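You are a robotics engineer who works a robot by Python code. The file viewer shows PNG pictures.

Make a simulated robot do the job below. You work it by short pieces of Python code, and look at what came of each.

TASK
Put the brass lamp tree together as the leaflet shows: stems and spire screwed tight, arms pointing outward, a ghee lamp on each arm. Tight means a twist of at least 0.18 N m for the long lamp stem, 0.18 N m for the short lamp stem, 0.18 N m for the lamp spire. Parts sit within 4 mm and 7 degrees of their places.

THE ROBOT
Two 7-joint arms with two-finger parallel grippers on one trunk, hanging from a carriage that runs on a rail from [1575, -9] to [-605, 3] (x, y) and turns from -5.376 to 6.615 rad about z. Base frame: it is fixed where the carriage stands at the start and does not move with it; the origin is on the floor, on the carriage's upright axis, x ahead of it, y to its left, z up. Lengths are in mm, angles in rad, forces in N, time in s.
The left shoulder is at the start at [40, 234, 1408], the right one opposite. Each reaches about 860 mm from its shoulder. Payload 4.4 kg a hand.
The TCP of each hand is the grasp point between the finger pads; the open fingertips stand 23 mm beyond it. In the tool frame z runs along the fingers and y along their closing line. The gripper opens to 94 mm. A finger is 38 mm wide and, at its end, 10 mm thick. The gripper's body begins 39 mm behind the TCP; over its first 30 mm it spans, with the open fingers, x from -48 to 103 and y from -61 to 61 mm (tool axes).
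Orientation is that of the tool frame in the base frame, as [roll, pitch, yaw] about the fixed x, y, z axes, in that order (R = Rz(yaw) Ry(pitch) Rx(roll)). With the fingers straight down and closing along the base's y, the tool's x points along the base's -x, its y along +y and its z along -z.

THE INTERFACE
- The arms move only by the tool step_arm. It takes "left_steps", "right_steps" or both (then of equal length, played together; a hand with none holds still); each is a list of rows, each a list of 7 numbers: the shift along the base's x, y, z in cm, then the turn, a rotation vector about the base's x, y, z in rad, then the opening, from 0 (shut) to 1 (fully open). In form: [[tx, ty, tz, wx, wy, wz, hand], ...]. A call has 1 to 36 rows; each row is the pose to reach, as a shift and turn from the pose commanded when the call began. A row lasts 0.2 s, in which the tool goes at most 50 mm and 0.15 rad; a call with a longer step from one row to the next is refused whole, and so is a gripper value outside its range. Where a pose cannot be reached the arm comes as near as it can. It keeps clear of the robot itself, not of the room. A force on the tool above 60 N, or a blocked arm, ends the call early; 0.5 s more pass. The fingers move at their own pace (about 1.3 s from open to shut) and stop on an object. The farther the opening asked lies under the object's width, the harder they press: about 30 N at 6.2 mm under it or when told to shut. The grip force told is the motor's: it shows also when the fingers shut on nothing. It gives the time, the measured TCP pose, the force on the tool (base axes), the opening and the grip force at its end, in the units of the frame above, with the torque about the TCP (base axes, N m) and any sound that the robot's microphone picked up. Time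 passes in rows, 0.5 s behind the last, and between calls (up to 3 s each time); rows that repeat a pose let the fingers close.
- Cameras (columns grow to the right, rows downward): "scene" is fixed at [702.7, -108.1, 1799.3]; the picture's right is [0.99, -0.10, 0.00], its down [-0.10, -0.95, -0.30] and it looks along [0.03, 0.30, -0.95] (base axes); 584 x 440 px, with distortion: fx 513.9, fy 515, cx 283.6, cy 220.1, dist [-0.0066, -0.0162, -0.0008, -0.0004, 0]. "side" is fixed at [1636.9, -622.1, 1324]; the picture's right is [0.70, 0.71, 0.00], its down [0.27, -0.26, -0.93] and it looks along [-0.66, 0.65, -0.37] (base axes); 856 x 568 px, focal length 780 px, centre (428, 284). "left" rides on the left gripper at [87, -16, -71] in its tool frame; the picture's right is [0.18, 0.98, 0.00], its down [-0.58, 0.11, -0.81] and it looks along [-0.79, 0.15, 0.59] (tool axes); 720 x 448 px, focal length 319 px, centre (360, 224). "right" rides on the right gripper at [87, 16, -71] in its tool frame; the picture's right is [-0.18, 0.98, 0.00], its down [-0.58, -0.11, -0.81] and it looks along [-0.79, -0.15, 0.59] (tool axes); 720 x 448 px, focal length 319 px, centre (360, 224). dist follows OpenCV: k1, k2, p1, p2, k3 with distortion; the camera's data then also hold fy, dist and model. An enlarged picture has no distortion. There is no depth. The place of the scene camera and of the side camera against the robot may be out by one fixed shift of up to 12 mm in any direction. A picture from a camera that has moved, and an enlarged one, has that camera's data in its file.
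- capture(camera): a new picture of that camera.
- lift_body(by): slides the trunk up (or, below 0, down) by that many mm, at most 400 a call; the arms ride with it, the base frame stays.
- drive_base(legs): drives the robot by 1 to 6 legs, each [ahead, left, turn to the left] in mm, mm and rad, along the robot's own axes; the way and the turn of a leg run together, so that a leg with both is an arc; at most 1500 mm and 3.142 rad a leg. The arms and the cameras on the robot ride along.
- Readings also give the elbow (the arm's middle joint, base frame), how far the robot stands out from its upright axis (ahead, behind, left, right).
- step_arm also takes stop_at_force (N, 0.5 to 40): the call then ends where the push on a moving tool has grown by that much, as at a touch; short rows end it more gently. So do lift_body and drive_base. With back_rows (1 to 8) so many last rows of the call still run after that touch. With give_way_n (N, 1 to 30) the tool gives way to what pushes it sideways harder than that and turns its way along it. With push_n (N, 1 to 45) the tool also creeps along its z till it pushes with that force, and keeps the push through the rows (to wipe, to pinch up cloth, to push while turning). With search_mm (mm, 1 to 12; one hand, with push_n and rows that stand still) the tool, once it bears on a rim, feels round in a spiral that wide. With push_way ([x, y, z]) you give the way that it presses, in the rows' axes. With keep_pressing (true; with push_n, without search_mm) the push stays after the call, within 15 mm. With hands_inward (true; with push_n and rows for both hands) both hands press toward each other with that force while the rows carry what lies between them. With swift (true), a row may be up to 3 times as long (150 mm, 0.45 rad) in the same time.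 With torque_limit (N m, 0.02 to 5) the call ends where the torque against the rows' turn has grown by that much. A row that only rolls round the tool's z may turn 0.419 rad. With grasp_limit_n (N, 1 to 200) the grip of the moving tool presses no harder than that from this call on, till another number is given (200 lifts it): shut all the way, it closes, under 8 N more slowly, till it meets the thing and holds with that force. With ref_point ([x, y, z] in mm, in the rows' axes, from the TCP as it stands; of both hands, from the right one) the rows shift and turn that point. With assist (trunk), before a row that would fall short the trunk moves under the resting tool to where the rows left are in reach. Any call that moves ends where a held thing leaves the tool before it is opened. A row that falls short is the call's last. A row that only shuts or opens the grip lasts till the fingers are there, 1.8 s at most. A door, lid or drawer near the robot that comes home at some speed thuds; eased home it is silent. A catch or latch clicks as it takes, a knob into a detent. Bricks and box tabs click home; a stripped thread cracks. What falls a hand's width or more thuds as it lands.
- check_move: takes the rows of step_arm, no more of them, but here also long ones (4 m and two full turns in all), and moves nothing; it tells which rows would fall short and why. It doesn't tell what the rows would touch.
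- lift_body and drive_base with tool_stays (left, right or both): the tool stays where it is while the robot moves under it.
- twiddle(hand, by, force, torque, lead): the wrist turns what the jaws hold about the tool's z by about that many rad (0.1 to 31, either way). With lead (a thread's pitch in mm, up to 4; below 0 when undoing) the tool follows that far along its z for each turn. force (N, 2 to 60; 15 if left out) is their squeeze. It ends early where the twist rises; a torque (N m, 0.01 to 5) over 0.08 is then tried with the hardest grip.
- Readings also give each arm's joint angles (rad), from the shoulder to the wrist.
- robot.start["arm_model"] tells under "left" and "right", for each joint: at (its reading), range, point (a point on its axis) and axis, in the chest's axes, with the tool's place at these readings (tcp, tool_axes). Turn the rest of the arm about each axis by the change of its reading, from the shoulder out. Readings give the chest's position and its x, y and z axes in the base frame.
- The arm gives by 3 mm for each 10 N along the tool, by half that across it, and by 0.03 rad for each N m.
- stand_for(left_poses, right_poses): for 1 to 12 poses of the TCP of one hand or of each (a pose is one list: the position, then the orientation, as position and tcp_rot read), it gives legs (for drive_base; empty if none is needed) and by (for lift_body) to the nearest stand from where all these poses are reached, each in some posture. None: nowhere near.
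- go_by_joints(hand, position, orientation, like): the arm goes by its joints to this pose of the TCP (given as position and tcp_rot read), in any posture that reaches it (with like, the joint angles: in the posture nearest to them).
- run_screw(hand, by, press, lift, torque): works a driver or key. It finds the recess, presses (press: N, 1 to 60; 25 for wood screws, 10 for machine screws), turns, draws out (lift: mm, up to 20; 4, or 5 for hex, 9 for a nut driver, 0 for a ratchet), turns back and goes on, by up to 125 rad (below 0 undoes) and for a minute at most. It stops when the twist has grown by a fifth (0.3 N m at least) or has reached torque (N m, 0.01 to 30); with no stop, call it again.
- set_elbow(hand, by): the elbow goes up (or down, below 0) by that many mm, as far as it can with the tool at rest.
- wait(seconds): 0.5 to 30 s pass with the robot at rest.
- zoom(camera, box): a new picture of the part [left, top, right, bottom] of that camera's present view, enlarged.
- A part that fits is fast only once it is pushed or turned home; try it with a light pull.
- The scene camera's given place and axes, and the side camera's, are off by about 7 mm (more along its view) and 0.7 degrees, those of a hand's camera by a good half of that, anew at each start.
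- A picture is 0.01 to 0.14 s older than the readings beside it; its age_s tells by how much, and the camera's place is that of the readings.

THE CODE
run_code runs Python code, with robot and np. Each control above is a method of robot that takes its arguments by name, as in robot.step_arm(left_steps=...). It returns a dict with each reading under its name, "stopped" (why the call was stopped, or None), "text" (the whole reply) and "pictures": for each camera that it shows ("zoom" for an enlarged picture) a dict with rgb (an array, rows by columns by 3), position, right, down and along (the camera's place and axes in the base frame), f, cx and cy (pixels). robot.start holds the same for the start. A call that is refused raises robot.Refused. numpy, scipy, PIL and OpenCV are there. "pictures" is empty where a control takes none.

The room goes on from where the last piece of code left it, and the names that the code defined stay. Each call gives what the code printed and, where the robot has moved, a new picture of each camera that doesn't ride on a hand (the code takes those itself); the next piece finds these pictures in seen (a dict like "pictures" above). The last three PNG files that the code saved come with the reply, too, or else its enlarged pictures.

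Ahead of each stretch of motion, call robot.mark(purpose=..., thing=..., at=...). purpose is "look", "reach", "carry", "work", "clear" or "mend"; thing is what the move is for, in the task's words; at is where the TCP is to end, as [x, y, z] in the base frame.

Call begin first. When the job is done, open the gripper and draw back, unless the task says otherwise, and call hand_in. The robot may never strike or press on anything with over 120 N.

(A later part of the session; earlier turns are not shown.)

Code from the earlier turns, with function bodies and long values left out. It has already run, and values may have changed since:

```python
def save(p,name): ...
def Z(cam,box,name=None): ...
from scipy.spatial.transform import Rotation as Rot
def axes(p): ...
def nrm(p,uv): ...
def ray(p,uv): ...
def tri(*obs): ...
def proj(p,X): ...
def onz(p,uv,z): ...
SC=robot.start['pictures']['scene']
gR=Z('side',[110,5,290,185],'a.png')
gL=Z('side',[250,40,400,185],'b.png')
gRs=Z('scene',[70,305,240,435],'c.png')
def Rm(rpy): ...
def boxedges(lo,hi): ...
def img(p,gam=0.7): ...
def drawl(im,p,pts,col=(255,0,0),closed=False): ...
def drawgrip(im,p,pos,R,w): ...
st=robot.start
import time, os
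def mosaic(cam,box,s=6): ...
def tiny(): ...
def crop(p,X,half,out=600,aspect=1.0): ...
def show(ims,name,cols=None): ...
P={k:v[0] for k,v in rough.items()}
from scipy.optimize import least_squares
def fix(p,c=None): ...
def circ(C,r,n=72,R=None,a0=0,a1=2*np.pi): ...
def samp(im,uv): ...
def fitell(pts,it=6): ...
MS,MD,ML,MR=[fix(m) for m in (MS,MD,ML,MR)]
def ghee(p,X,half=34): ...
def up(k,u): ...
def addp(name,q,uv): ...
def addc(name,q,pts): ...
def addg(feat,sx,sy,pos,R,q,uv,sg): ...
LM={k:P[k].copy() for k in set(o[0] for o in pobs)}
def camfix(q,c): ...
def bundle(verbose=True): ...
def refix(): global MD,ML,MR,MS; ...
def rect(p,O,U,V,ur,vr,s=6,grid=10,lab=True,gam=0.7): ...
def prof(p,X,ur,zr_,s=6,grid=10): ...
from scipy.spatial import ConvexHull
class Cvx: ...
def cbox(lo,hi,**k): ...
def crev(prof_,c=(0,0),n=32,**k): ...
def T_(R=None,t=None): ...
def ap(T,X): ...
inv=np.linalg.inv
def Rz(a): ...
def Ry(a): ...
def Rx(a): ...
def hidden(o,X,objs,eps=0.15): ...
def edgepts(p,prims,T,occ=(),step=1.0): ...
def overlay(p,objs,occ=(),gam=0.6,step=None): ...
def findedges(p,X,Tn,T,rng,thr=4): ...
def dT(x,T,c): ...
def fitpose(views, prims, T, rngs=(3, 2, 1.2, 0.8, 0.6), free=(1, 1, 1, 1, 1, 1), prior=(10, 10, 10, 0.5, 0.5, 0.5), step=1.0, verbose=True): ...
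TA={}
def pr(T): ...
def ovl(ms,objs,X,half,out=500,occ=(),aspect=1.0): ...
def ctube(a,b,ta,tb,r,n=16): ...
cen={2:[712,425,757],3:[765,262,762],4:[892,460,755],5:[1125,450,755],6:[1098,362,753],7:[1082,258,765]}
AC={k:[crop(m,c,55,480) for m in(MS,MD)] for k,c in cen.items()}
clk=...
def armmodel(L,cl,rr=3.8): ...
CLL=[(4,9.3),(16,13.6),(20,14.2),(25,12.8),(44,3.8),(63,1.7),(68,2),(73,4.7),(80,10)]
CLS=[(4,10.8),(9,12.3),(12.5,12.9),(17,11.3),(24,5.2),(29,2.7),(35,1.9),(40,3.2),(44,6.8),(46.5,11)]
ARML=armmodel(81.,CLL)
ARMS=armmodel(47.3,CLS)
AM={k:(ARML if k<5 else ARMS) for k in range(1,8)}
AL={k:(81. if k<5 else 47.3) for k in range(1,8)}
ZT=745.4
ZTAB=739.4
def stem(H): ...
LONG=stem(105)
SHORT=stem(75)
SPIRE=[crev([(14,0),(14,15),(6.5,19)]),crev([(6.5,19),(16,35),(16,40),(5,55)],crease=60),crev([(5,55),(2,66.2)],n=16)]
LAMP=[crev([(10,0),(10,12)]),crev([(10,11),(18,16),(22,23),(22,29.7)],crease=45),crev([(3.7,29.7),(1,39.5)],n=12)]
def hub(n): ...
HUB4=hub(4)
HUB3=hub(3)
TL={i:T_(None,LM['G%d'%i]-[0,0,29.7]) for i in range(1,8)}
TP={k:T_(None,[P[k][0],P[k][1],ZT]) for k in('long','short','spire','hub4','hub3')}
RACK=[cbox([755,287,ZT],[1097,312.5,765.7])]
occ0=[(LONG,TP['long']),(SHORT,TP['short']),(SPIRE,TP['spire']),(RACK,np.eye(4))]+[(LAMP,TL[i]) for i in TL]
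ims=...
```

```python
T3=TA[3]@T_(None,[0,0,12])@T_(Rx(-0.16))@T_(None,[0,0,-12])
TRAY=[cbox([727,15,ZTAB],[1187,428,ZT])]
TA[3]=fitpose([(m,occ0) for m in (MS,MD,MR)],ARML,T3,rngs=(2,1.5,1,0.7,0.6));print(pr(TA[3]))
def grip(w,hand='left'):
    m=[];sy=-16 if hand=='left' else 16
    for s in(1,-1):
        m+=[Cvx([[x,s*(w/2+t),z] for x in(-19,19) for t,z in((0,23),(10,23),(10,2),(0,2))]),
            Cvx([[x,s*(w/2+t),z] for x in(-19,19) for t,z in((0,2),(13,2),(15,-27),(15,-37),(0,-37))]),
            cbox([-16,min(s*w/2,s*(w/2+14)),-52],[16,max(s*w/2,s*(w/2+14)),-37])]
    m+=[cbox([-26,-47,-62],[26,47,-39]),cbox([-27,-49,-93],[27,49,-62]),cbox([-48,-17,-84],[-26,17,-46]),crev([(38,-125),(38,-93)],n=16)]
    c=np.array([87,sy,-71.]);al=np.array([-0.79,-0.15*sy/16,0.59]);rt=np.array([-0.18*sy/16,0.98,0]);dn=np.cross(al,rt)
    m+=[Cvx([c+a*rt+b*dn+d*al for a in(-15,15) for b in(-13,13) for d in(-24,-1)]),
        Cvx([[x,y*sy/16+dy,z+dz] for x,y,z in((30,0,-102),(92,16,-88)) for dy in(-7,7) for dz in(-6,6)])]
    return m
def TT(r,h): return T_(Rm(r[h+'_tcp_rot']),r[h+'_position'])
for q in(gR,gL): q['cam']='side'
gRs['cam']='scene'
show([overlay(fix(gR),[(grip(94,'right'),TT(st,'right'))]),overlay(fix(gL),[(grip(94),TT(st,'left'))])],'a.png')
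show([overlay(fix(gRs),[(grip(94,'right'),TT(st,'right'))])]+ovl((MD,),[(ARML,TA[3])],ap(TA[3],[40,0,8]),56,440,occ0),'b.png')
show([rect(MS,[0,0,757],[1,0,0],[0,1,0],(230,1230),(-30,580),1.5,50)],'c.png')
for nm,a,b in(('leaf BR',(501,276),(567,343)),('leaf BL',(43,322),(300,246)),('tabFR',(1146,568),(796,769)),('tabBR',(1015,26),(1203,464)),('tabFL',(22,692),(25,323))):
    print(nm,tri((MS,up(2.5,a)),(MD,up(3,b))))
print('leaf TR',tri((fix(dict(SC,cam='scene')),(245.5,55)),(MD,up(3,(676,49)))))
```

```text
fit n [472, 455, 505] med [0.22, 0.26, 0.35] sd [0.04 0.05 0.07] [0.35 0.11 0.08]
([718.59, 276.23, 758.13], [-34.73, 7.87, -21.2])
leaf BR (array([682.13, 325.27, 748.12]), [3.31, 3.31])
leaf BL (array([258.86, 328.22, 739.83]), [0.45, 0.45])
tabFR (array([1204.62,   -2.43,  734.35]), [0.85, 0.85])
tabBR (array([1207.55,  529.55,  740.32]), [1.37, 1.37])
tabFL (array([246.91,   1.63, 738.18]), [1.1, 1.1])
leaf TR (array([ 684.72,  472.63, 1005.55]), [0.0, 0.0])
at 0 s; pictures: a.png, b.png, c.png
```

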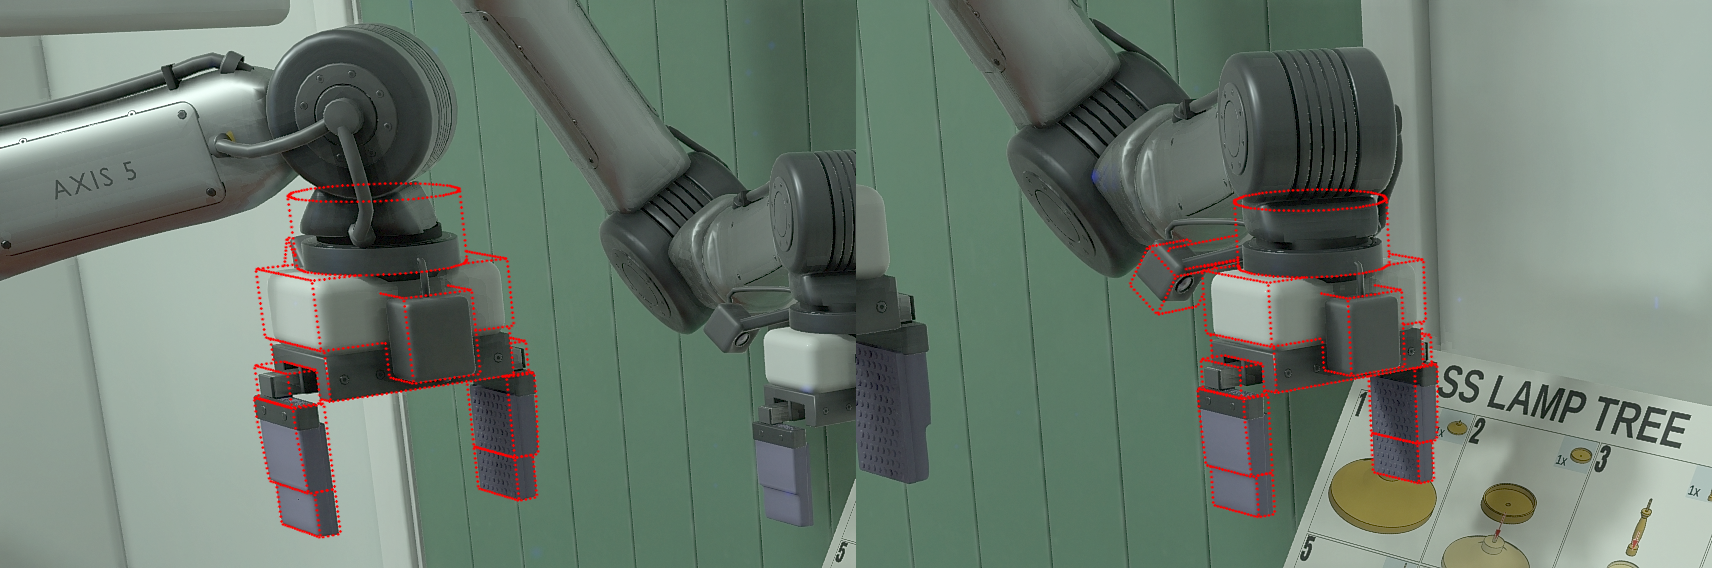

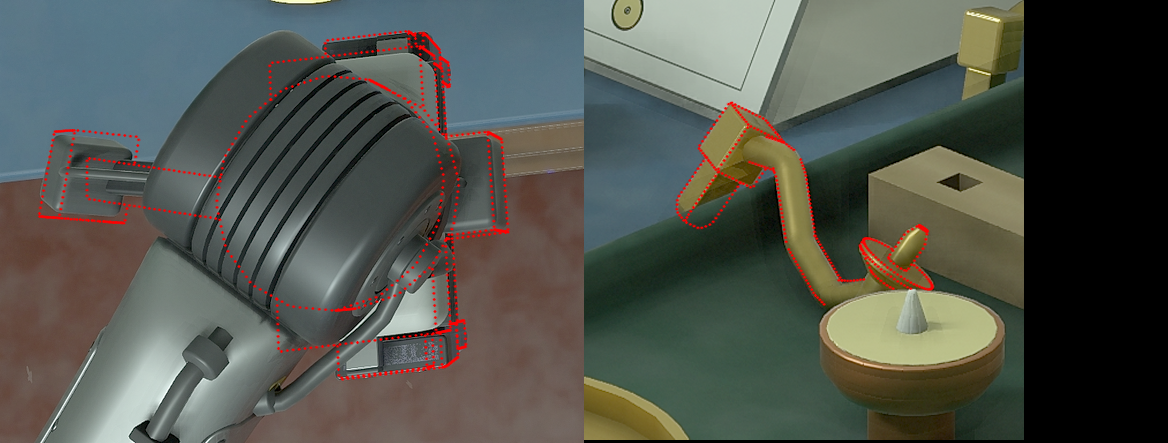

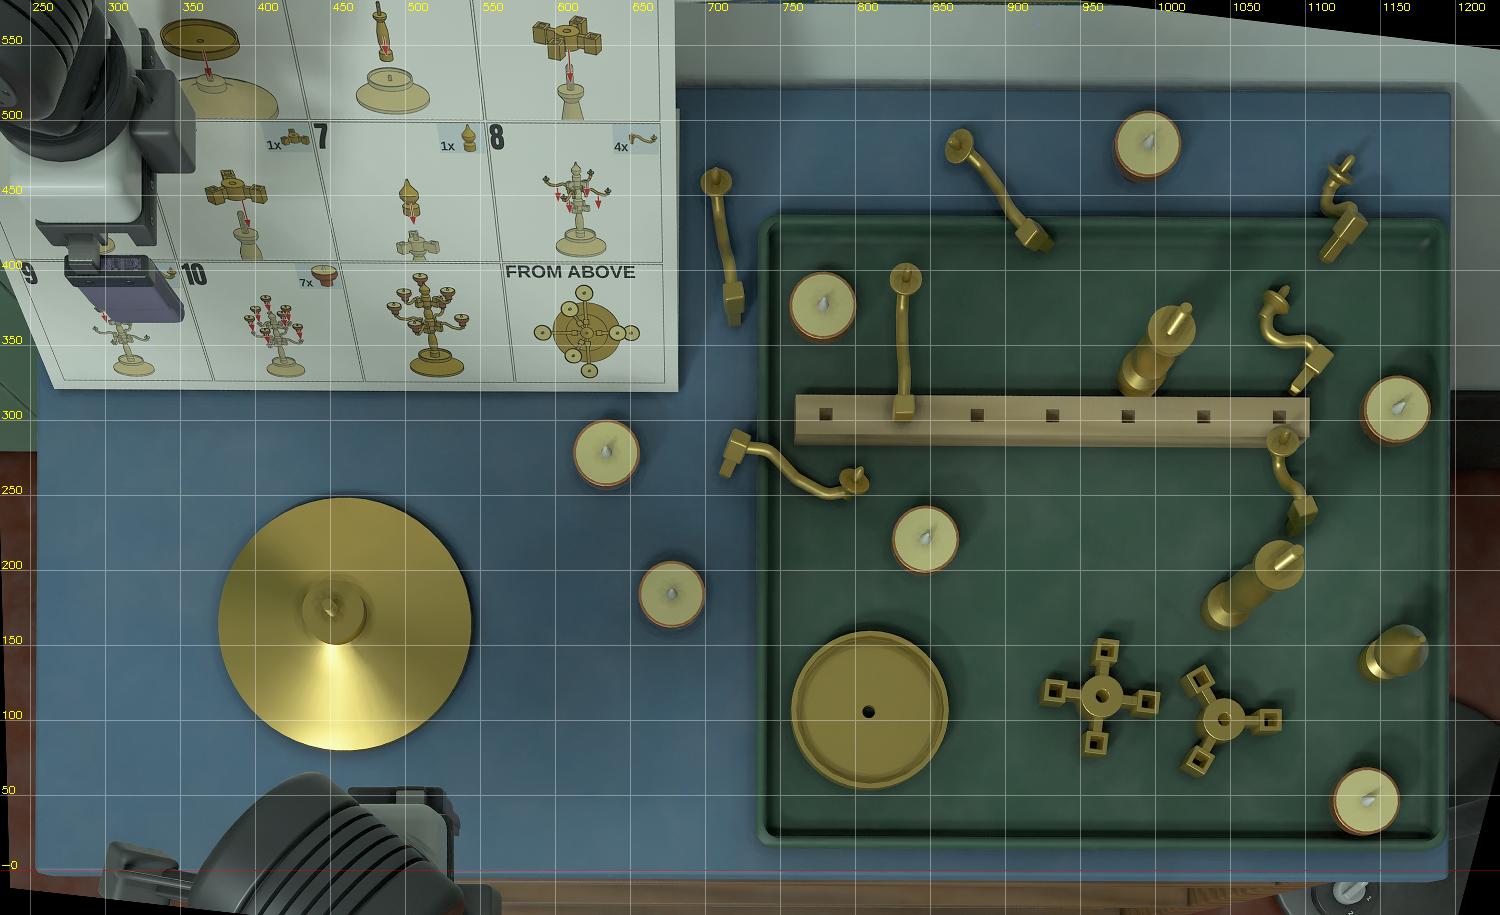

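```python
w1=Z('scene',[180,0,520,130],'a.png');w1['cam']='scene';w1=fix(w1)
w2=crop(MD,[680,480,830],130,600);show([w2],'b.png')
w3=Z('side',[700,210,790,285],'c.png');w3['cam']='side';w3=fix(w3)
print(onz(MD,up(3,(695,297)),741),onz(MD,up(3,(628,278)),741),onz(MD,up(3,(567,343)),741))
```

```text
[678.55 518.06 741.  ] [592.24 510.06 741.  ] [670.55 341.17 741.  ]
at 0 s; pictures: a.png, b.png, c.png
```

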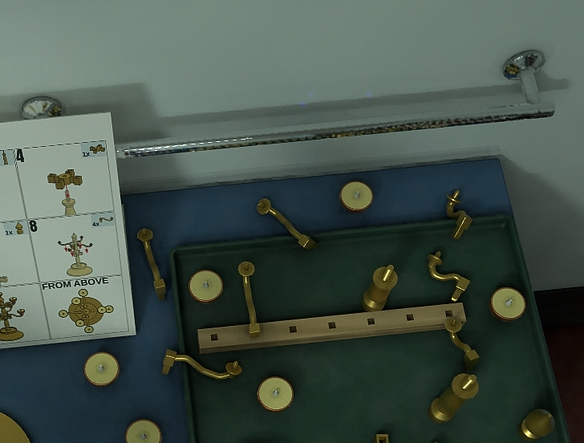

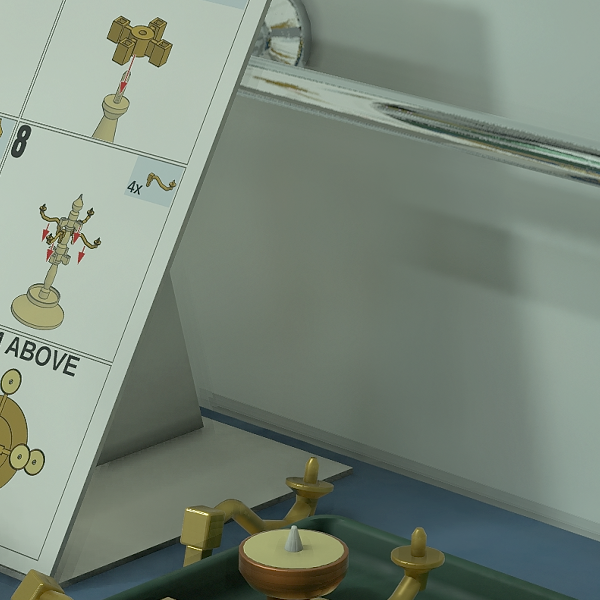

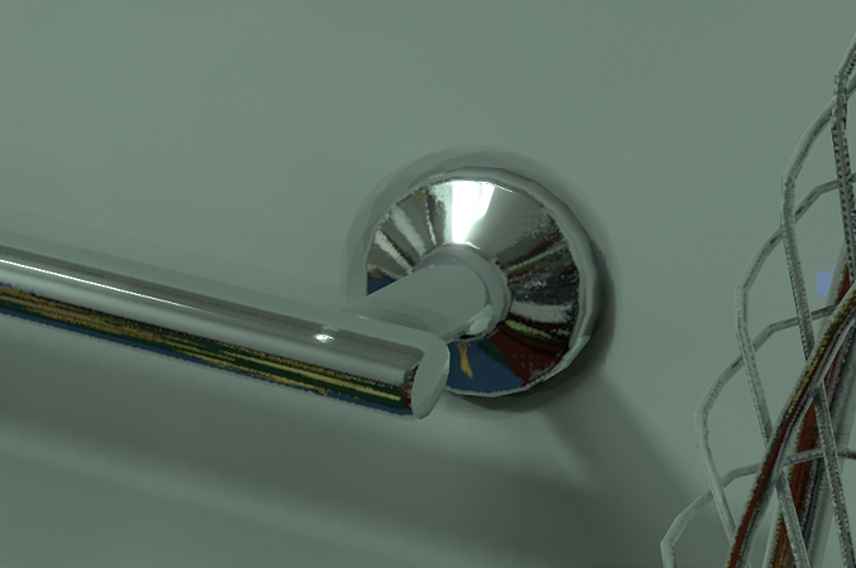

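```python
print('rail end',tri((w1,(553,108)),(w3,(429,379))),'flange',tri((w1,(524,64)),(w3,(484,281))))
o,d=ray(w1,(125,151));print([ (o+d*(z-o[2])/d[2]).round(1) for z in (900,930,960)])
tr=crop(MD,[745,25,750],40,500);ts=crop(MS,[745,25,750],40,500)
show([rect(MD,[0,20,0],[1,0,0],[0,0,1],(725,800),(730,775),8),rect(MS,[0,0,760],[1,0,0],[0,1,0],(725,800),(5,50),8),rect(MD,[740,0,0],[0,1,0],[0,0,1],(240,315),(730,775),8),rect(MR,[740,0,0],[0,1,0],[0,0,1],(240,315),(730,775),8)],'a.png',2)
```

```text
rail end (array([1193.1 ,  476.94,  924.39]), [0.84, 0.84]) flange (array([1174.47,  541.49,  923.98]), [0.37, 0.37])
[array([693.6, 494.4, 900. ]), array([693.7, 474.6, 930. ]), array([693.8, 454.8, 960. ])]
at 0 s; pictures: a.png
```

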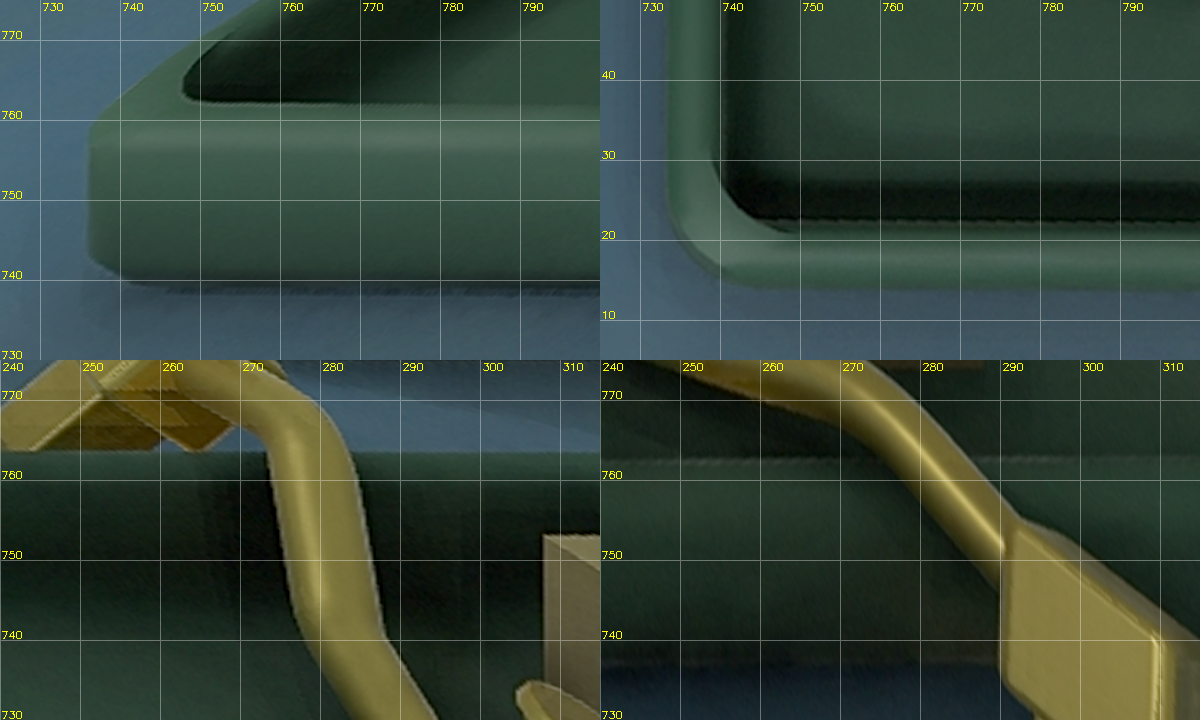

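```python
I4=np.eye(4)
def cyl(a,b,r,n=16):
    a=np.array(a,float);b=np.array(b,float);t=(b-a)/np.linalg.norm(b-a);x=np.cross(t,[0.3,0.1,1.]);x/=np.linalg.norm(x);R=np.c_[x,np.cross(t,x),t]
    return Cvx(np.vstack([circ(a,r,n,R),circ(b,r,n,R)]))
ENV={'table':([cbox([245,-3,700],[1208,531,ZTAB])],I4),
'tray':([cbox([733,14,ZTAB],[1196,435,ZT])],I4),
'rim':([cbox([733,14,ZTAB],[742,435,761.5]),cbox([1187,14,ZTAB],[1196,435,761.5]),cbox([733,14,ZTAB],[1196,23,761.5]),cbox([733,426,ZTAB],[1196,435,761.5])],I4),
'rack':([cbox([760,287,ZT],[1100,312.5,765.7])],I4),
'leaflet':([Cvx([[x,y+d,z] for x in(257,685) for y,z in((321,740),(472.6,1005.5)) for d in(0,6)]),cbox([262,330,ZTAB],[680,520,743]),Cvx([[x,y,z] for x in(345,595) for y,z in((330,740),(515,740),(440,940))])],I4),
'wall':([cbox([-500,543,0],[2000,700,2500])],I4),
'rail':([cyl([540,477.5,924.3],[1195,477.5,924.3],10),cyl([1174,477,924],[1174,543,924],11),cyl([1174,530,924],[1174,543,924],27)],I4)}
AX=LM['stud'][:2].copy()
BASE=[crev([(85,0),(85,7),(20,32)],n=48,crease=25),crev([(20,32),(20,42.3)]),crev([(3.9,42.3),(3.9,57.8),(3,59.2)],n=16)]
def ringm(r0,r1,z0,z1,n=24):
    return [Cvx([[r*np.cos(a),r*np.sin(a),z] for r in(r0,r1) for a in(2*np.pi*i/n,2*np.pi*(i+1)/n) for z in(z0,z1)]) for i in range(n)]
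DISH=[crev([(52,0),(52,4)],n=48)]+ringm(48.5,52,4,11)
W={'base':(BASE,T_(None,[*AX,ZTAB])),'dish':(DISH,T_(None,P['dish']-[0,0,4])),'long':(LONG,TP['long']),'short':(SHORT,TP['short']),'spire':(SPIRE,TP['spire']),'hub4':(HUB4,TP['hub4']),'hub3':(HUB3,TP['hub3'])}
for i in range(1,8): W['A%d'%i]=(AM[i],TA[i]);W['L%d'%i]=(LAMP,TL[i])
def surf(c,step=3.):
    if not hasattr(c,'S'):
        S=[c.V];h=ConvexHull(c.V)
        if c.r<130:
            for sim in h.simplices:
                a,b,d=c.V[sim];n=int(np.ceil(max(np.linalg.norm(b-a),np.linalg.norm(d-a),np.linalg.norm(d-b))/step))
                u,v=np.meshgrid(np.arange(n+1),np.arange(n+1));k=u+v<=n;S.append(a+np.outer(u[k]/n,b-a)+np.outer(v[k]/n,d-a))
        S=np.vstack(S);_,i=np.unique(np.round(S/(step*0.6)),axis=0,return_index=True);c.S=np.vstack([c.V,S[i]])
    return c.S
_gc={}
def G(w,hand,wrist=True):
    k=(round(w),hand)
    if k not in _gc:
        sph=np.array([[np.cos(a)*np.cos(b),np.sin(a)*np.cos(b),np.sin(b)] for a in np.arange(12)*np.pi/6 for b in np.linspace(-1.4,1.4,7)])
        _gc[k]=grip(k[0],hand)+[Cvx(sph*[60,60,46]+[0,0,-162])]
    return _gc[k] if wrist else _gc[k][:-1]
def clear(objs,env,far=25):
    best=(far,None,None)
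    for prims,T in objs:
        for nm,(ep,Te) in env.items():
            Tr=inv(Te)@T;Tri=inv(Tr)
            cs=ap(Tr,np.array([a.c for a in prims]));rs=np.array([a.r for a in prims])
            for b in ep:
                lb=(cs@b.eq[:,:3].T+b.eq[:,3]).max(1)-rs
                for i in np.where(lb<best[0])[0]:
                    a=prims[i]
                    if (ap(Tr,a.V)@b.eq[:,:3].T+b.eq[:,3]).min(0).max()>=best[0]: continue
                    if b.r<a.r: 
                        d=(ap(Tri,surf(b,2.))@a.eq[:,:3].T+a.eq[:,3]).max(1).min()
                    else: d=(ap(Tr,surf(a))@b.eq[:,:3].T+b.eq[:,3]).max(1).min()
                    if d<best[0]: best=(round(float(d),1),nm,int(i))
    return best
def agrasp(X,Zt,th,cam_out,roll=0):
    # tool in the arm's frame; (X,Zt): middle of the finger-tip edge; th: lean toward the plate end
    R=Ry(np.radians(th))@(np.diag([1.,-1,-1]) if cam_out else np.diag([-1.,1,-1]))
    T=T_(R,np.array([X,0,Zt])-23*R[:,2]);c=np.array([X,0,Zt+8.])
    return dT(np.r_[0,0,0,np.radians(roll),0,0],T,c)
ZD=781.7;ZH4=ZD+4+105;ZH3=ZH4+18+75
def tree(yaw,ax=AX):
    f=lambda z,a=0:T_(Rz(a),[*ax,z])
    return {'base':(BASE,f(ZTAB)),'dish':(DISH,f(ZD)),'long':(LONG,f(ZD+4)),'hub4':(HUB4,f(ZH4,yaw)),'short':(SHORT,f(ZH4+18)),'hub3':(HUB3,f(ZH3,yaw)),'spire':(SPIRE,f(ZH3+18))}
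def sock(Th,n,i): return Th@T_(Rz(2*np.pi*i/n))@T_(None,[31,0,18])
tr0=tree(0)
for X,Zt in((30,-2),(38,-3),(45,-4),(8,3)):
  for co in(1,0):
    print('X',X,'cam out',co,[(th,[min(clear([(G(w,'right'),T_(None,[0,0,dz])@sock(tr0['hub4'][1],4,i)@agrasp(X,Zt,th,co))],tr0)[0] for dz,w in((0,24),(22,8))) for i in(0,1,2)]) for th in((-10,0,10,20,30) if co else (30,40,50))])
for X,Zt in((10,3),(14,3)):
  for co in(1,0):
    print('upper X',X,'cam out',co,[(th,min(clear([(G(w,'right'),T_(None,[0,0,dz])@sock(tr0['hub3'][1],3,0)@agrasp(X,Zt,th,co))],{k:tr0[k] for k in('spire','short')})[0] for dz,w in((0,28),(22,12)))) for th in(-15,-10,0,10,20,30)])
tiny()
```

```text
X 30 cam out 1 [(-10, [-19.0, -19.0, -19.0]), (0, [-11.0, -10.8, -2.0]), (10, [-10.6, -5.9, 4.5]), (20, [1.3, 2.2, 5.9]), (30, [9.7, 9.7, 9.7])]
X 30 cam out 0 [(30, [-1.5, -1.5, -1.5]), (40, [13.1, 13.1, 13.1]), (50, [16.2, 16.2, 16.2])]
X 38 cam out 1 [(-10, [-15.6, -15.6, -15.6]), (0, [-10.7, -8.3, 2.1]), (10, [-3.9, -2.4, 9.4]), (20, [7.6, 9.0, 10.5]), (30, [12.8, 12.8, 12.8])]
X 38 cam out 0 [(30, [3.7, 3.7, 3.7]), (40, [17.5, 17.5, 17.5]), (50, [21.7, 21.7, 21.7])]
X 45 cam out 1 [(-10, [-11.0, -11.0, -11.0]), (0, [-10.2, -5.6, 6.3]), (10, [2.2, 3.5, 13.4]), (20, [12.9, 14.1, 15.8]), (30, [15.7, 15.7, 15.7])]
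X 45 cam out 0 [(30, [9.1, 9.1, 9.1]), (40, [21.2, 21.2, 21.2]), (50, [25, 25, 25])]
X 8 cam out 1 [(-10, [-19.8, -19.8, -19.8]), (0, [-14.0, -14.0, -14.0]), (10, [-11.3, -10.7, -8.6]), (20, [-10.5, -8.3, 0.0]), (30, [-4.6, -3.2, 4.8])]
X 8 cam out 0 [(30, [-9.2, -9.2, -9.2]), (40, [1.5, 1.5, 1.5]), (50, [4.8, 4.8, 4.8])]
upper X 10 cam out 1 [(-15, -4.7), (-10, -0.7), (0, 5.8), (10, 7.4), (20, 7.9), (30, 7.7)]
upper X 10 cam out 0 [(-15, -4.7), (-10, 0.9), (0, 6.0), (10, 7.4), (20, 7.9), (30, 7.7)]
upper X 14 cam out 1 [(-15, -3.0), (-10, -1.4), (0, 5.8), (10, 11.3), (20, 10.8), (30, 11.1)]
upper X 14 cam out 0 [(-15, -0.8), (-10, 4.4), (0, 10.0), (10, 11.3), (20, 10.8), (30, 11.1)]
at 0 s; pictures: t.png
```

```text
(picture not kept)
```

```python
def envw(*skip): return {**ENV,**{k:v for k,v in W.items() if k not in skip}}
gone=('dish','long','short','spire','hub4','hub3')
def pickscan(k,Xs,Zs,ths,cos_,rolls,w=24,top=6,hand='right'):
    out=[];env=envw('A%d'%k,*gone)
    for co in cos_:
        for th in ths:
            for ro in rolls:
                b=None
                for X in Xs:
                    for Zt in Zs:
                        T=TA[k]@agrasp(X,Zt,th,co,ro);c=clear([(G(w,hand),T)],env,far=8)
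                        if b is None or c[0]>b[0][0]: b=(c,X,Zt)
                out.append((co,th,ro)+b)
    out.sort(key=lambda o:-o[3][0]+abs(o[2])*0.03)
    print('A%d'%k);[print('  ',o) for o in out[:top]]
t0=time.time()
pickscan(1,(40,),(-3,),(15,20,25),(1,),(0,))
pickscan(2,(40,),(0,2),(20,35),(1,0),(0,15,30),top=3)
pickscan(3,(36,40,44),(-1,1),(20,25,35),(1,0),(0,10,20,30),top=10)
pickscan(4,(40,),(0,2),(20,35),(1,0),(-15,0,15,30),top=3)
pickscan(7,(10,14),(3,),(0,10),(1,0),(0,),w=28)
print(time.time()-t0);tiny()
```

```text
A1
   (1, 15, 0, (6.3, 'L4', 4), 40, -3)
   (1, 20, 0, (1.8, 'rail', 12), 40, -3)
   (1, 25, 0, (-9.8, 'rail', 12), 40, -3)
A2
   (1, 20, 0, (-27.3, 'wall', 12), 40, 0)
   (0, 20, 0, (-27.3, 'wall', 12), 40, 0)
   (1, 20, 15, (-32.2, 'wall', 12), 40, 0)
A3
   (1, 20, 20, (-3.0, 'tray', 3), 36, -1)
   (1, 25, 20, (-3.0, 'tray', 3), 36, 1)
   (0, 20, 20, (-3.0, 'tray', 0), 36, -1)
   (0, 25, 20, (-3.0, 'tray', 0), 36, 1)
   (1, 20, 30, (-2.8, 'tray', 3), 40, 1)
   (0, 20, 30, (-2.8, 'tray', 0), 40, 1)
   (1, 25, 30, (-2.9, 'tray', 0), 40, -1)
   (0, 25, 30, (-2.9, 'tray', 3), 40, -1)
   (1, 35, 30, (-3.0, 'tray', 3), 36, 1)
   (0, 35, 30, (-3.0, 'tray', 0), 36, 1)
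A4
   (0, 20, 0, (-10.5, 'table', 0), 40, 2)
   (0, 20, -15, (-11.7, 'table', 0), 40, 2)
   (0, 35, -15, (-19.5, 'wall', 12), 40, 2)
A7
   (1, 0, 0, (8, None, None), 10, 3)
   (1, 10, 0, (8, None, None), 10, 3)
   (0, 0, 0, (8, None, None), 10, 3)
   (0, 10, 0, (8, None, None), 10, 3)
1.7848165035247803
at 0 s; pictures: t.png
```

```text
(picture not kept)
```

```python
def cover(k,g):
    cl=np.array(CLL if k<5 else CLS);xs=np.arange(7,cl[-1,0],1.);pts=np.c_[xs,0*xs,np.interp(xs,cl[:,0],cl[:,1])]
    l=ap(inv(g),pts);ok=(np.abs(l[:,0])<18.5)&(l[:,2]<21.5)
    b=np.array([[x,0,z] for x in np.arange(-6,6.1,1) for z in np.arange(0.5,15,1)]);lb=ap(inv(g),b);okb=(np.abs(lb[:,0])<19)&(lb[:,2]<23)
    return int(ok.sum()),round(float((23-l[ok,2]).mean()),1) if ok.any() else 0,round(float(okb.mean()),2)
def selfhit(k,g,w,hand='right'): return clear([(G(w,hand),g)],{'a':(AM[k][-3:],I4)},far=8)[0]
env=envw('A3',*gone)
for th in(10,15,20):
  for ro in(0,10,20,30,35):
    b=None
    for X in range(30,50,2):
        for Zt in np.arange(-4,8,0.5):
            g=agrasp(X,Zt,th,1,ro);c=clear([(G(16,'right'),TA[3]@g)],env,far=3)
            if c[0]>=1.0:
                cv=cover(3,g)
                if selfhit(3,g,8)>1.5 and (b is None or cv[0]*cv[1]>b[0][0]*b[0][1]): b=(cv,X,Zt,c)
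                break
    print(th,ro,b)
def blockscan(k,ths,rolls,cos_,Xs=(-12,-8,-4,0,4,8),w=24):
    env=envw('A%d'%k,*gone);out=[]
    for co in cos_:
      for th in ths:
        for ro in rolls:
            b=None
            for X in Xs:
                for Zt in np.arange(-4,12,2.):
                    g=agrasp(X,Zt,th,co,ro);g=dT(np.zeros(6),g,np.zeros(3))
                    # must also clear the rack top when seated
                    if clear([(G(13,'right'),g)],{'r':([cbox([-12.5,-150,-20],[12.5,150,0]),cbox([-300,-300,-40],[300,300,-20])],I4)},far=3)[0]<1.5: continue
                    c=clear([(G(w,'right'),TA[k]@g)],env,far=6);cv=cover(k,g)[2]
                    sc=min(c[0],4)+6*cv
                    if c[0]>1.5 and cv>0.3 and (b is None or sc>b[0]): b=(round(sc,1),c,cv,X,Zt)
            if b: out.append((co,th,ro)+b)
    out.sort(key=lambda o:-o[3]+abs(o[2])*0.08);print('A%d'%k);[print('  ',o) for o in out[:7]]
blockscan(2,(-60,-50,-40,-30,-20),(0,10,20,30),(0,1))
blockscan(4,(-50,-40,-30,-20,-10),(0,10,20),(0,1))
blockscan(5,(-60,-50,-40,-30),(0,-10,-20),(0,1))
tiny()
```

```text
10 0 None
10 10 None
10 20 None
10 30 None
10 35 None
15 0 None
15 10 None
15 20 None
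15 30 None
15 35 None
20 0 None
20 10 None
20 20 None
20 30 None
20 35 None
A2
A4
   (0, -10, 0, 8.2, (5.4, 'tray', 0), 0.7, -12, np.float64(2.0))
   (1, -10, 0, 8.2, (5.4, 'tray', 3), 0.7, -12, np.float64(2.0))
   (0, -20, 0, 7.2, (6, None, None), 0.54, -8, np.float64(4.0))
   (1, -20, 0, 7.2, (6, None, None), 0.54, -8, np.float64(4.0))
   (0, -10, 10, 7.1, (6, None, None), 0.52, -8, np.float64(6.0))
   (1, -10, 10, 7.1, (6, None, None), 0.52, -8, np.float64(6.0))
   (0, -30, 0, 5.9, (4.9, 'rim', 0), 0.31, -4, np.float64(8.0))
A5
at 0 s; pictures: t.png
```

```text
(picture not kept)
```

```python
env=envw('A3',*gone)
for th,ro,X,Zt in((20,30,40,3),(20,30,40,6),(20,30,46,3),(15,35,46,2),(15,20,46,2),(20,0,40,10),(20,20,44,5)):
    g=agrasp(X,Zt,th,1,ro);print(th,ro,X,Zt,{n:clear([(G(16,'right'),TA[3]@g)],{n:env[n]},far=15)[0] for n in('tray','rim','rack','L5','A1')},cover(3,g),selfhit(3,g,8),(TA[3]@g)[:3,2])
print(ap(TA[3],[[x,0,z] for x,z in CLL]))
for k in(2,5):
  env=envw('A%d'%k,*gone)
  for th,ro,X,Zt,co in((-40,0,-6,4,0),(-40,20,-6,4,0),(-50,20,-4,4,0),(-50,20,-4,4,1),(-40,-20,-4,4,1),(-40,30,-4,4,1)):
    g=agrasp(X,Zt,th,co,ro);print(k,th,ro,X,Zt,co,{n:clear([(G(24,'right'),TA[k]@g)],{n:env[n]},far=25)[0] for n in('table','tray','rim','leaflet','rail','L4','A6')},cover(k,g)[2])
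tiny()
```

```text
20 30 40 3 {'tray': -2.0, 'rim': -0.2, 'rack': 0.6, 'L5': 8.0, 'A1': 7.7} (36, 4.1, 0.0) 4.2 [-0.46  0.1  -0.88]
20 30 40 6 {'tray': 0.4, 'rim': 1.5, 'rack': -0.7, 'L5': 10.1, 'A1': 9.6} (11, 2.9, 0.0) 5.1 [-0.46  0.1  -0.88]
20 30 46 3 {'tray': -2.8, 'rim': 1.3, 'rack': 0.6, 'L5': 8.7, 'A1': 7.2} (21, 3.8, 0.0) -0.9 [-0.46  0.1  -0.88]
15 35 46 2 {'tray': -0.8, 'rim': -1.7, 'rack': 1.3, 'L5': 15, 'A1': 13.6} (36, 3.8, 0.0) 0.5 [-0.36  0.14 -0.92]
15 20 46 2 {'tray': -2.9, 'rim': 0.9, 'rack': -0.0, 'L5': 15, 'A1': 3.2} (36, 3.1, 0.0) 0.5 [-0.45 -0.09 -0.89]
20 0 40 10 {'tray': -2.5, 'rim': 4.0, 'rack': -2.4, 'L5': 15, 'A1': -5.8} (0, 0, 0.0) 6.3 [-0.61 -0.34 -0.72]
20 20 44 5 {'tray': -2.9, 'rim': 3.6, 'rack': -0.5, 'L5': 11.2, 'A1': 2.2} (10, 2.7, 0.0) 1.3 [-0.52 -0.06 -0.85]
[[725.18 279.36 765.15]
 [737.6  277.17 767.01]
 [741.48 276.03 766.95]
 [745.66 273.56 765.12]
 [760.41 262.34 755.19]
 [777.3  254.5  750.88]
 [782.01 252.86 750.44]
 [787.47 252.39 751.95]
 [795.58 252.48 755.31]]
2 -40 0 -6 4 0 {'table': 14.7, 'tray': 8.7, 'rim': -4.1, 'leaflet': 8.8, 'rail': 25, 'L4': 9.6, 'A6': 25} 0.39
2 -40 20 -6 4 0 {'table': 8.6, 'tray': 2.6, 'rim': -4.4, 'leaflet': 10.2, 'rail': 25, 'L4': 6.4, 'A6': 25} 0.42
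2 -50 20 -4 4 0 {'table': 5.5, 'tray': -0.5, 'rim': -4.5, 'leaflet': 10.3, 'rail': 25, 'L4': 6.4, 'A6': 25} 0.44
2 -50 20 -4 4 1 {'table': 5.5, 'tray': -0.5, 'rim': -4.5, 'leaflet': 10.6, 'rail': 25, 'L4': 6.4, 'A6': 25} 0.44
2 -40 -20 -4 4 1 {'table': 8.1, 'tray': 13.5, 'rim': -2.1, 'leaflet': -2.5, 'rail': 25, 'L4': 8.3, 'A6': 25} 0.53
2 -40 30 -4 4 1 {'table': 6.2, 'tray': 1.3, 'rim': -4.4, 'leaflet': 9.8, 'rail': 25, 'L4': 3.1, 'A6': 25} 0.54
5 -40 0 -6 4 0 {'table': 20.7, 'tray': 14.7, 'rim': 0.2, 'leaflet': 25, 'rail': 19.1, 'L4': 25, 'A6': 20.1} 0.39
5 -40 20 -6 4 0 {'table': 16.7, 'tray': 10.7, 'rim': -1.9, 'leaflet': 25, 'rail': 25, 'L4': 25, 'A6': 25} 0.42
5 -50 20 -4 4 0 {'table': 15.8, 'tray': 9.8, 'rim': -1.7, 'leaflet': 25, 'rail': 25, 'L4': 25, 'A6': 25} 0.44
5 -50 20 -4 4 1 {'table': 15.8, 'tray': 9.8, 'rim': -1.7, 'leaflet': 25, 'rail': 25, 'L4': 25, 'A6': 25} 0.44
5 -40 -20 -4 4 1 {'table': 23.7, 'tray': 17.7, 'rim': 4.2, 'leaflet': 25, 'rail': 16.8, 'L4': 25, 'A6': 14.7} 0.53
5 -40 30 -4 4 1 {'table': 13.2, 'tray': 7.2, 'rim': -2.9, 'leaflet': 25, 'rail': 25, 'L4': 25, 'A6': 25} 0.54
at 0 s; pictures: t.png
```

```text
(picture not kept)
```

```python
from scipy.optimize import minimize
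def rodgrasp(X,Zt,th,co,ro):
    g=agrasp(X,Zt,th,co);a=np.array([24,0,12.]);b=np.array([60,0,1.]);u=(b-a)/np.linalg.norm(b-a)
    return dT(np.r_[0,0,0,u*np.radians(ro)],g,(a+b)/2-[0,0,0.8])
def near(env,X,r=260): return {n:v for n,v in env.items() if n in ENV or np.linalg.norm(v[1][:3,3]-X)<r}
env=near(envw('A3',*gone),TA[3][:3,3],200)
def ev3(x,i):
    g=rodgrasp(x[0],x[1],x[2],1,x[3]);c=clear([(G(17,'right'),TA[3]@g)],env,far=4);cv=cover(3,g)
    ct=min(clear([(G(w,'right'),T_(None,[0,0,dz])@sock(tr0['hub4'][1],4,i)@g)],tr0,far=6)[0] for dz,w in((0,20),(22,8)))
    return c,cv,ct,selfhit(3,g,8)
def sc3(x,i):
    c,cv,ct,sh=ev3(x,i);return -(min(c[0],2)*3+min(cv[1],6)*min(cv[0],36)/36*1.5+min(ct,5)+min(sh,2)*2)+0.02*abs(x[3])
t0=time.time()
for i in(1,2,3):
    s=minimize(sc3,[44,2,10,30],args=(i,),method='Nelder-Mead',options=dict(maxfev=200,initial_simplex=np.array([44,2,10,30])+np.vstack([np.zeros(4),np.diag([3,2,8,10])])))
    print(i,s.x,ev3(s.x,i),time.time()-t0)
tiny()
```

```text
1 [41.79  4.86 13.76 25.43] ((1.2, 'rack', 3), (10, 2.6, 0.0), 6, 5.3) 1.907557487487793
2 [41.79  4.86 13.76 25.43] ((1.2, 'rack', 3), (10, 2.6, 0.0), 6, 5.3) 4.289054870605469
3 [38.54  5.24 16.86 25.82] ((1.1, 'rack', 3), (21, 2.4, 0.0), 6, 7.4) 6.619565963745117
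at 0 s; pictures: t.png
```

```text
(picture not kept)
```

```python
show([rect(MS,[0,0,765.7],[1,0,0],[0,1,0],(700,850),(225,330),7)],'a.png')
show([rect(MS,[0,0,761.5],[1,0,0],[0,1,0],(1060,1205),(275,490),5),rect(MS,[0,0,761.5],[1,0,0],[0,1,0],(675,820),(330,545),5)],'b.png')
```

```text
at 0 s; pictures: a.png, b.png
```

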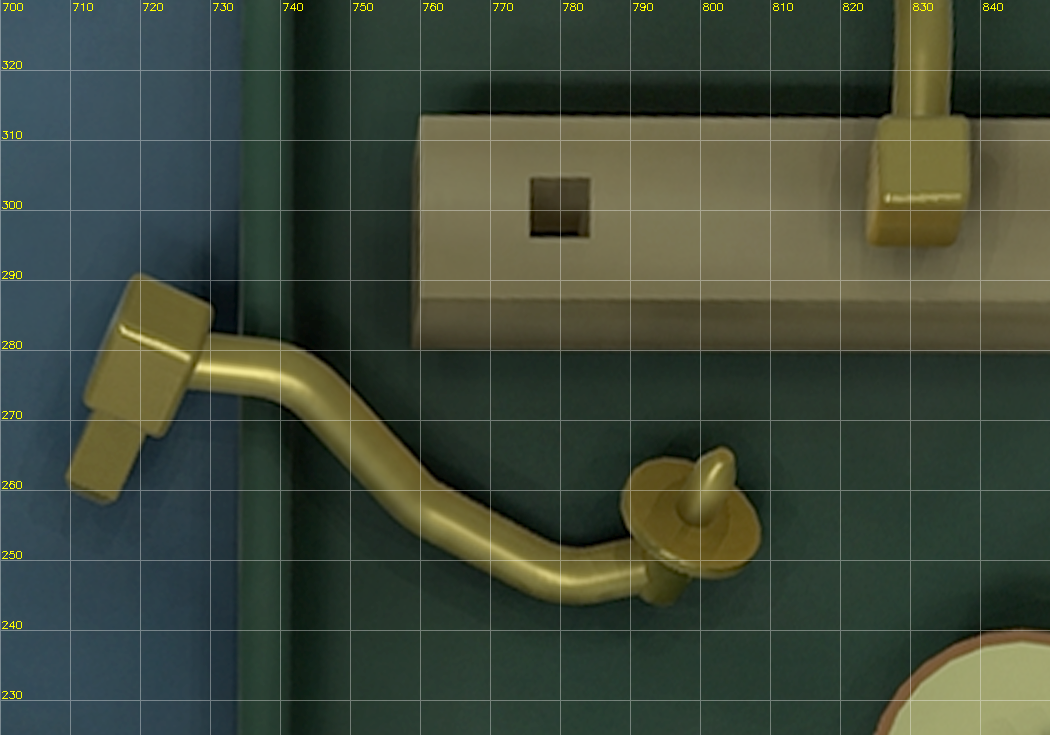

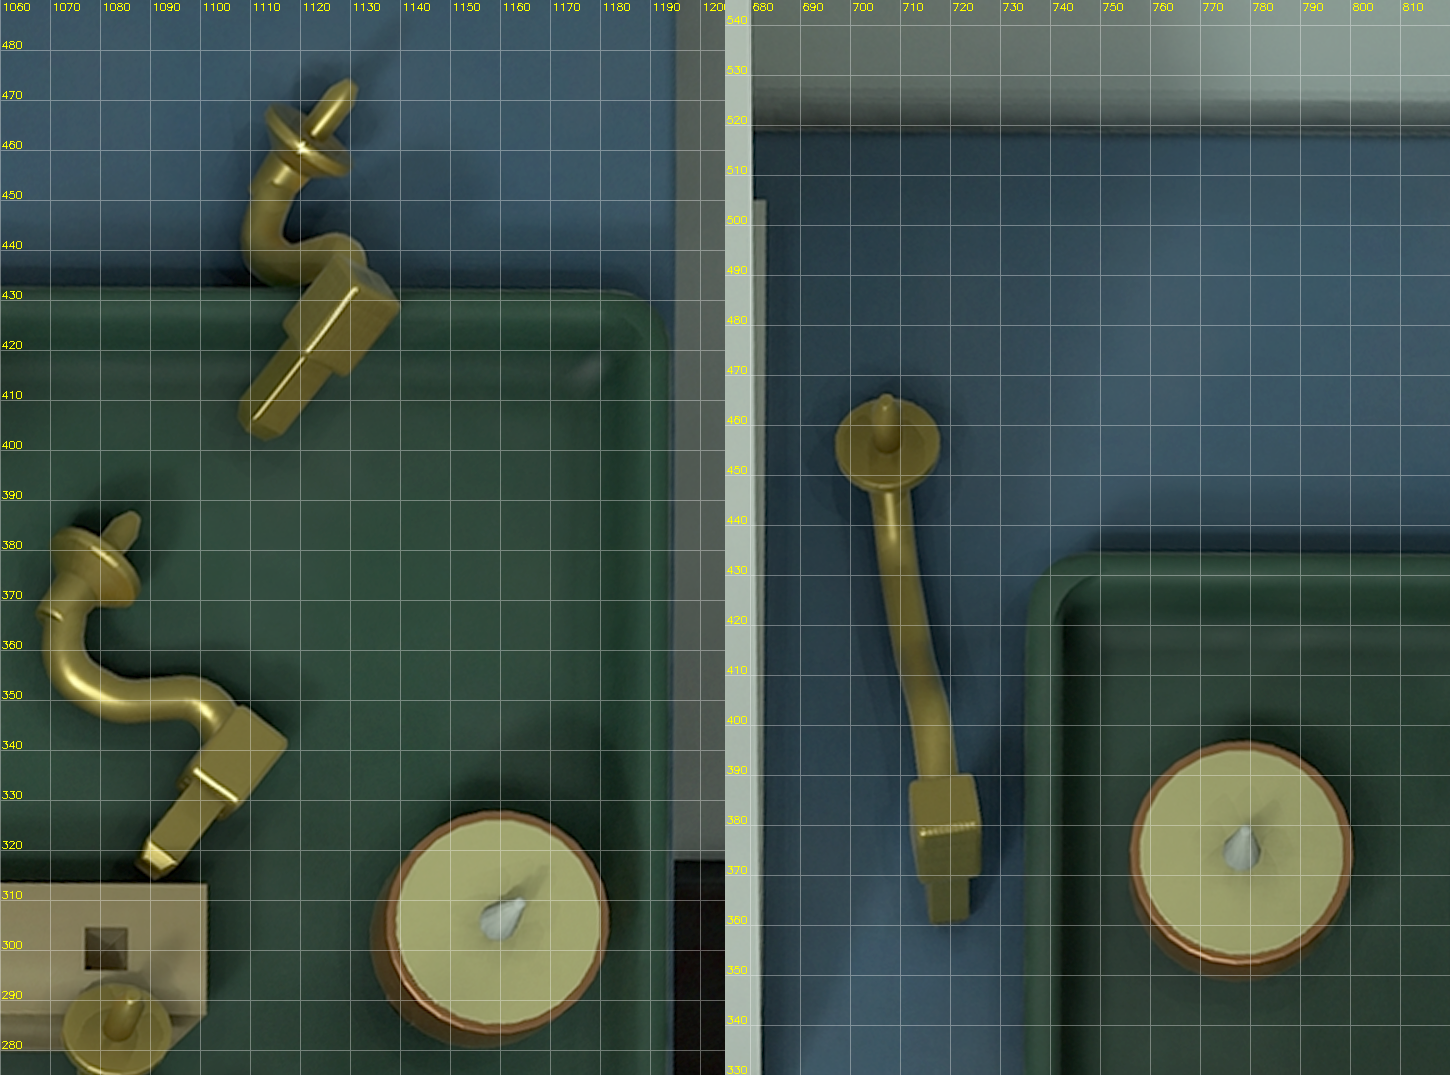

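```python
Ttray=dT(np.r_[0,0,0,0,0,-0.0062],I4,np.array([734.4,260,0]))
ENV['rim']=([cbox([734.4,16,ZTAB],[742.2,435,761.5]),cbox([1185,16,ZTAB],[1193,435,761.5]),cbox([734.4,15,ZTAB],[1193,23,761.5]),cbox([734.4,426.5,ZTAB],[1193,434.8,761.5])],Ttray)
ENV['tray']=([cbox([734.4,15,ZTAB],[1193,434.8,ZT])],Ttray)
ENV['rack']=([cbox([760,287.3,ZT],[1101.5,313.4,765.7])],I4)
env=near(envw('A3',*gone),TA[3][:3,3],200)
rng=np.random.default_rng(0);res_=[]
t0=time.time()
for th in(0,5,10,15,20):
  for ro in(25,32,39,46):
    best=None
    for X in(38,41,44,47):
        for Zt in np.arange(-3,7,0.5):
            g=rodgrasp(X,Zt,th,1,ro);c=clear([(G(16,'right'),TA[3]@g)],env,far=3)
            if c[0]>=0.8:
                cv=cover(3,g);sh=selfhit(3,g,8)
                if sh>1 and (best is None or cv[0]*cv[1]>best[0][0]*best[0][1]): best=(cv,X,Zt,c,sh,g)
                break
    if best:
        g=best[-1];ct=[min(clear([(G(w,'right'),T_(None,[0,0,dz])@sock(tr0['hub4'][1],4,i)@g)],tr0,far=12)[0] for dz,w in((0,20),(22,8))) for i in range(4)]
        print(th,ro,best[:-1],ct,(TA[3]@g)[:3,2])
tiny()
```

```text
5 25 ((7, 3.0, 0.0), 44, np.float64(6.5), (0.8, 'rim', 0), 5.9) [1.9, 12, 5.1, -2.3] [-0.25 -0.1  -0.96]
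10 25 ((14, 3.5, 0.0), 38, np.float64(6.0), (0.8, 'rim', 0), 8) [2.6, 9.5, 5.3, -1.5] [-0.32 -0.05 -0.95]
10 32 ((3, 1.8, 0.0), 44, np.float64(6.5), (0.9, 'rim', 0), 4.4) [12, 12, 10.2, 4.0] [-0.26  0.05 -0.96]
15 25 ((16, 2.6, 0.0), 38, np.float64(5.5), (1.1, 'rim', 0), 8) [4.2, 9.2, 9.2, 3.4] [-0.39 -0.01 -0.92]
15 32 ((5, 1.9, 0.0), 41, np.float64(6.0), (0.8, 'rim', 0), 5.9) [12, 12, 12, 6.4] [-0.33  0.09 -0.94]
20 25 ((13, 1.9, 0.0), 38, np.float64(6.0), (0.8, 'tray', 3), 7.0) [8.0, 11.7, 11.7, 8.6] [-0.46  0.03 -0.89]
20 32 ((7, 2.1, 0.0), 41, np.float64(5.5), (1.0, 'rim', 0), 4.0) [12, 12, 12, 12] [-0.4   0.14 -0.9 ]
at 0 s; pictures: t.png
```

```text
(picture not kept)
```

```python
AMD=robot.start['arm_model']
def fk(h,q):
    m=AMD[h];T=np.eye(4);pts=[];axs=[]
    for i in range(7):
        a=np.array(m['axis'][i]);a=a/np.linalg.norm(a);p_=np.array(m['point'][i]);pts.append(ap(T,p_));axs.append(T[:3,:3]@a)
        R=Rot.from_rotvec(a*(q[i]-m['at'][i])).as_matrix();T=T@T_(R,p_-R@p_)
    U,S,Vt=np.linalg.svd(np.array(m['tool_axes']).T)
    return T@T_(U@Vt,m['tcp']),np.array(pts),np.array(axs)
def stand(x,hd,dz=0): return T_(Rz(np.radians(hd)),[x,-9*(x+0.)/1575 if x>0 else 0,1407.5+dz])
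def down(p,az,tilt=0,taz=None):
    # tool pointing down, camera side (tool x) toward azimuth az; wrist leaning by tilt toward azimuth taz (default az)
    R=Rz(np.radians(az))@np.diag([1.,-1,-1]);taz=az if taz is None else taz
    return T_(Rot.from_rotvec(np.radians(tilt)*np.array([-np.sin(np.radians(taz)),np.cos(np.radians(taz)),0])).as_matrix()@R,p)
def row(T0,T,o,rv=None):
    return [*((T[:3,3]-T0[:3,3])/10),*(Rot.from_matrix(T[:3,:3]@T0[:3,:3].T).as_rotvec() if rv is None else rv),o]
S0=stand(0,0)
def simcheck(h,S,Ts):
    T0=TT(st,h);rows=[row(T0,S0@inv(S)@T,1) for T in Ts]
    return robot.check_move(**{h+'_steps':rows})
S=stand(1060,90)
r=simcheck('left',S,[down([809,105,900],270),down([809,105,780],270),down([458,166,900],270),down([458,166,810],270)])
print(r['text'],r.keys())
r=simcheck('left',S,[down([900,200,950],270),down([1153,141,900],270),down([1153,141,790],270),down([1134,44,765],270)])
print(r['text'])
def pl(T): return [*T[:3,3],*Rot.from_matrix(T[:3,:3]).as_euler('xyz')]
ps=[down([809,105,780],270),down([1153,141,790],270),down([1134,44,765],270),down([1121,418,775],96,-15),down([458,166,1050],270),down([400,110,925],225,20),down([400,220,925],135,20),down([992,477,765],90,-35)]
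print(robot.stand_for(left_poses=[pl(T) for T in ps])['text']);print(robot.stand_for(right_poses=[pl(T) for T in ps])['text'])
```

```text
every row is in reach dict_keys(['stopped', 'text', 'every row is in reach', 'pictures'])
every row is in reach
legs: [[750.0, -4.2, 0.0]]
by: -100.0
legs: [[1050.0, -5.8, 0.0], [0.0, 0.0, -1.571]]
by: -200.0
at 0 s; pictures: scene, side
```

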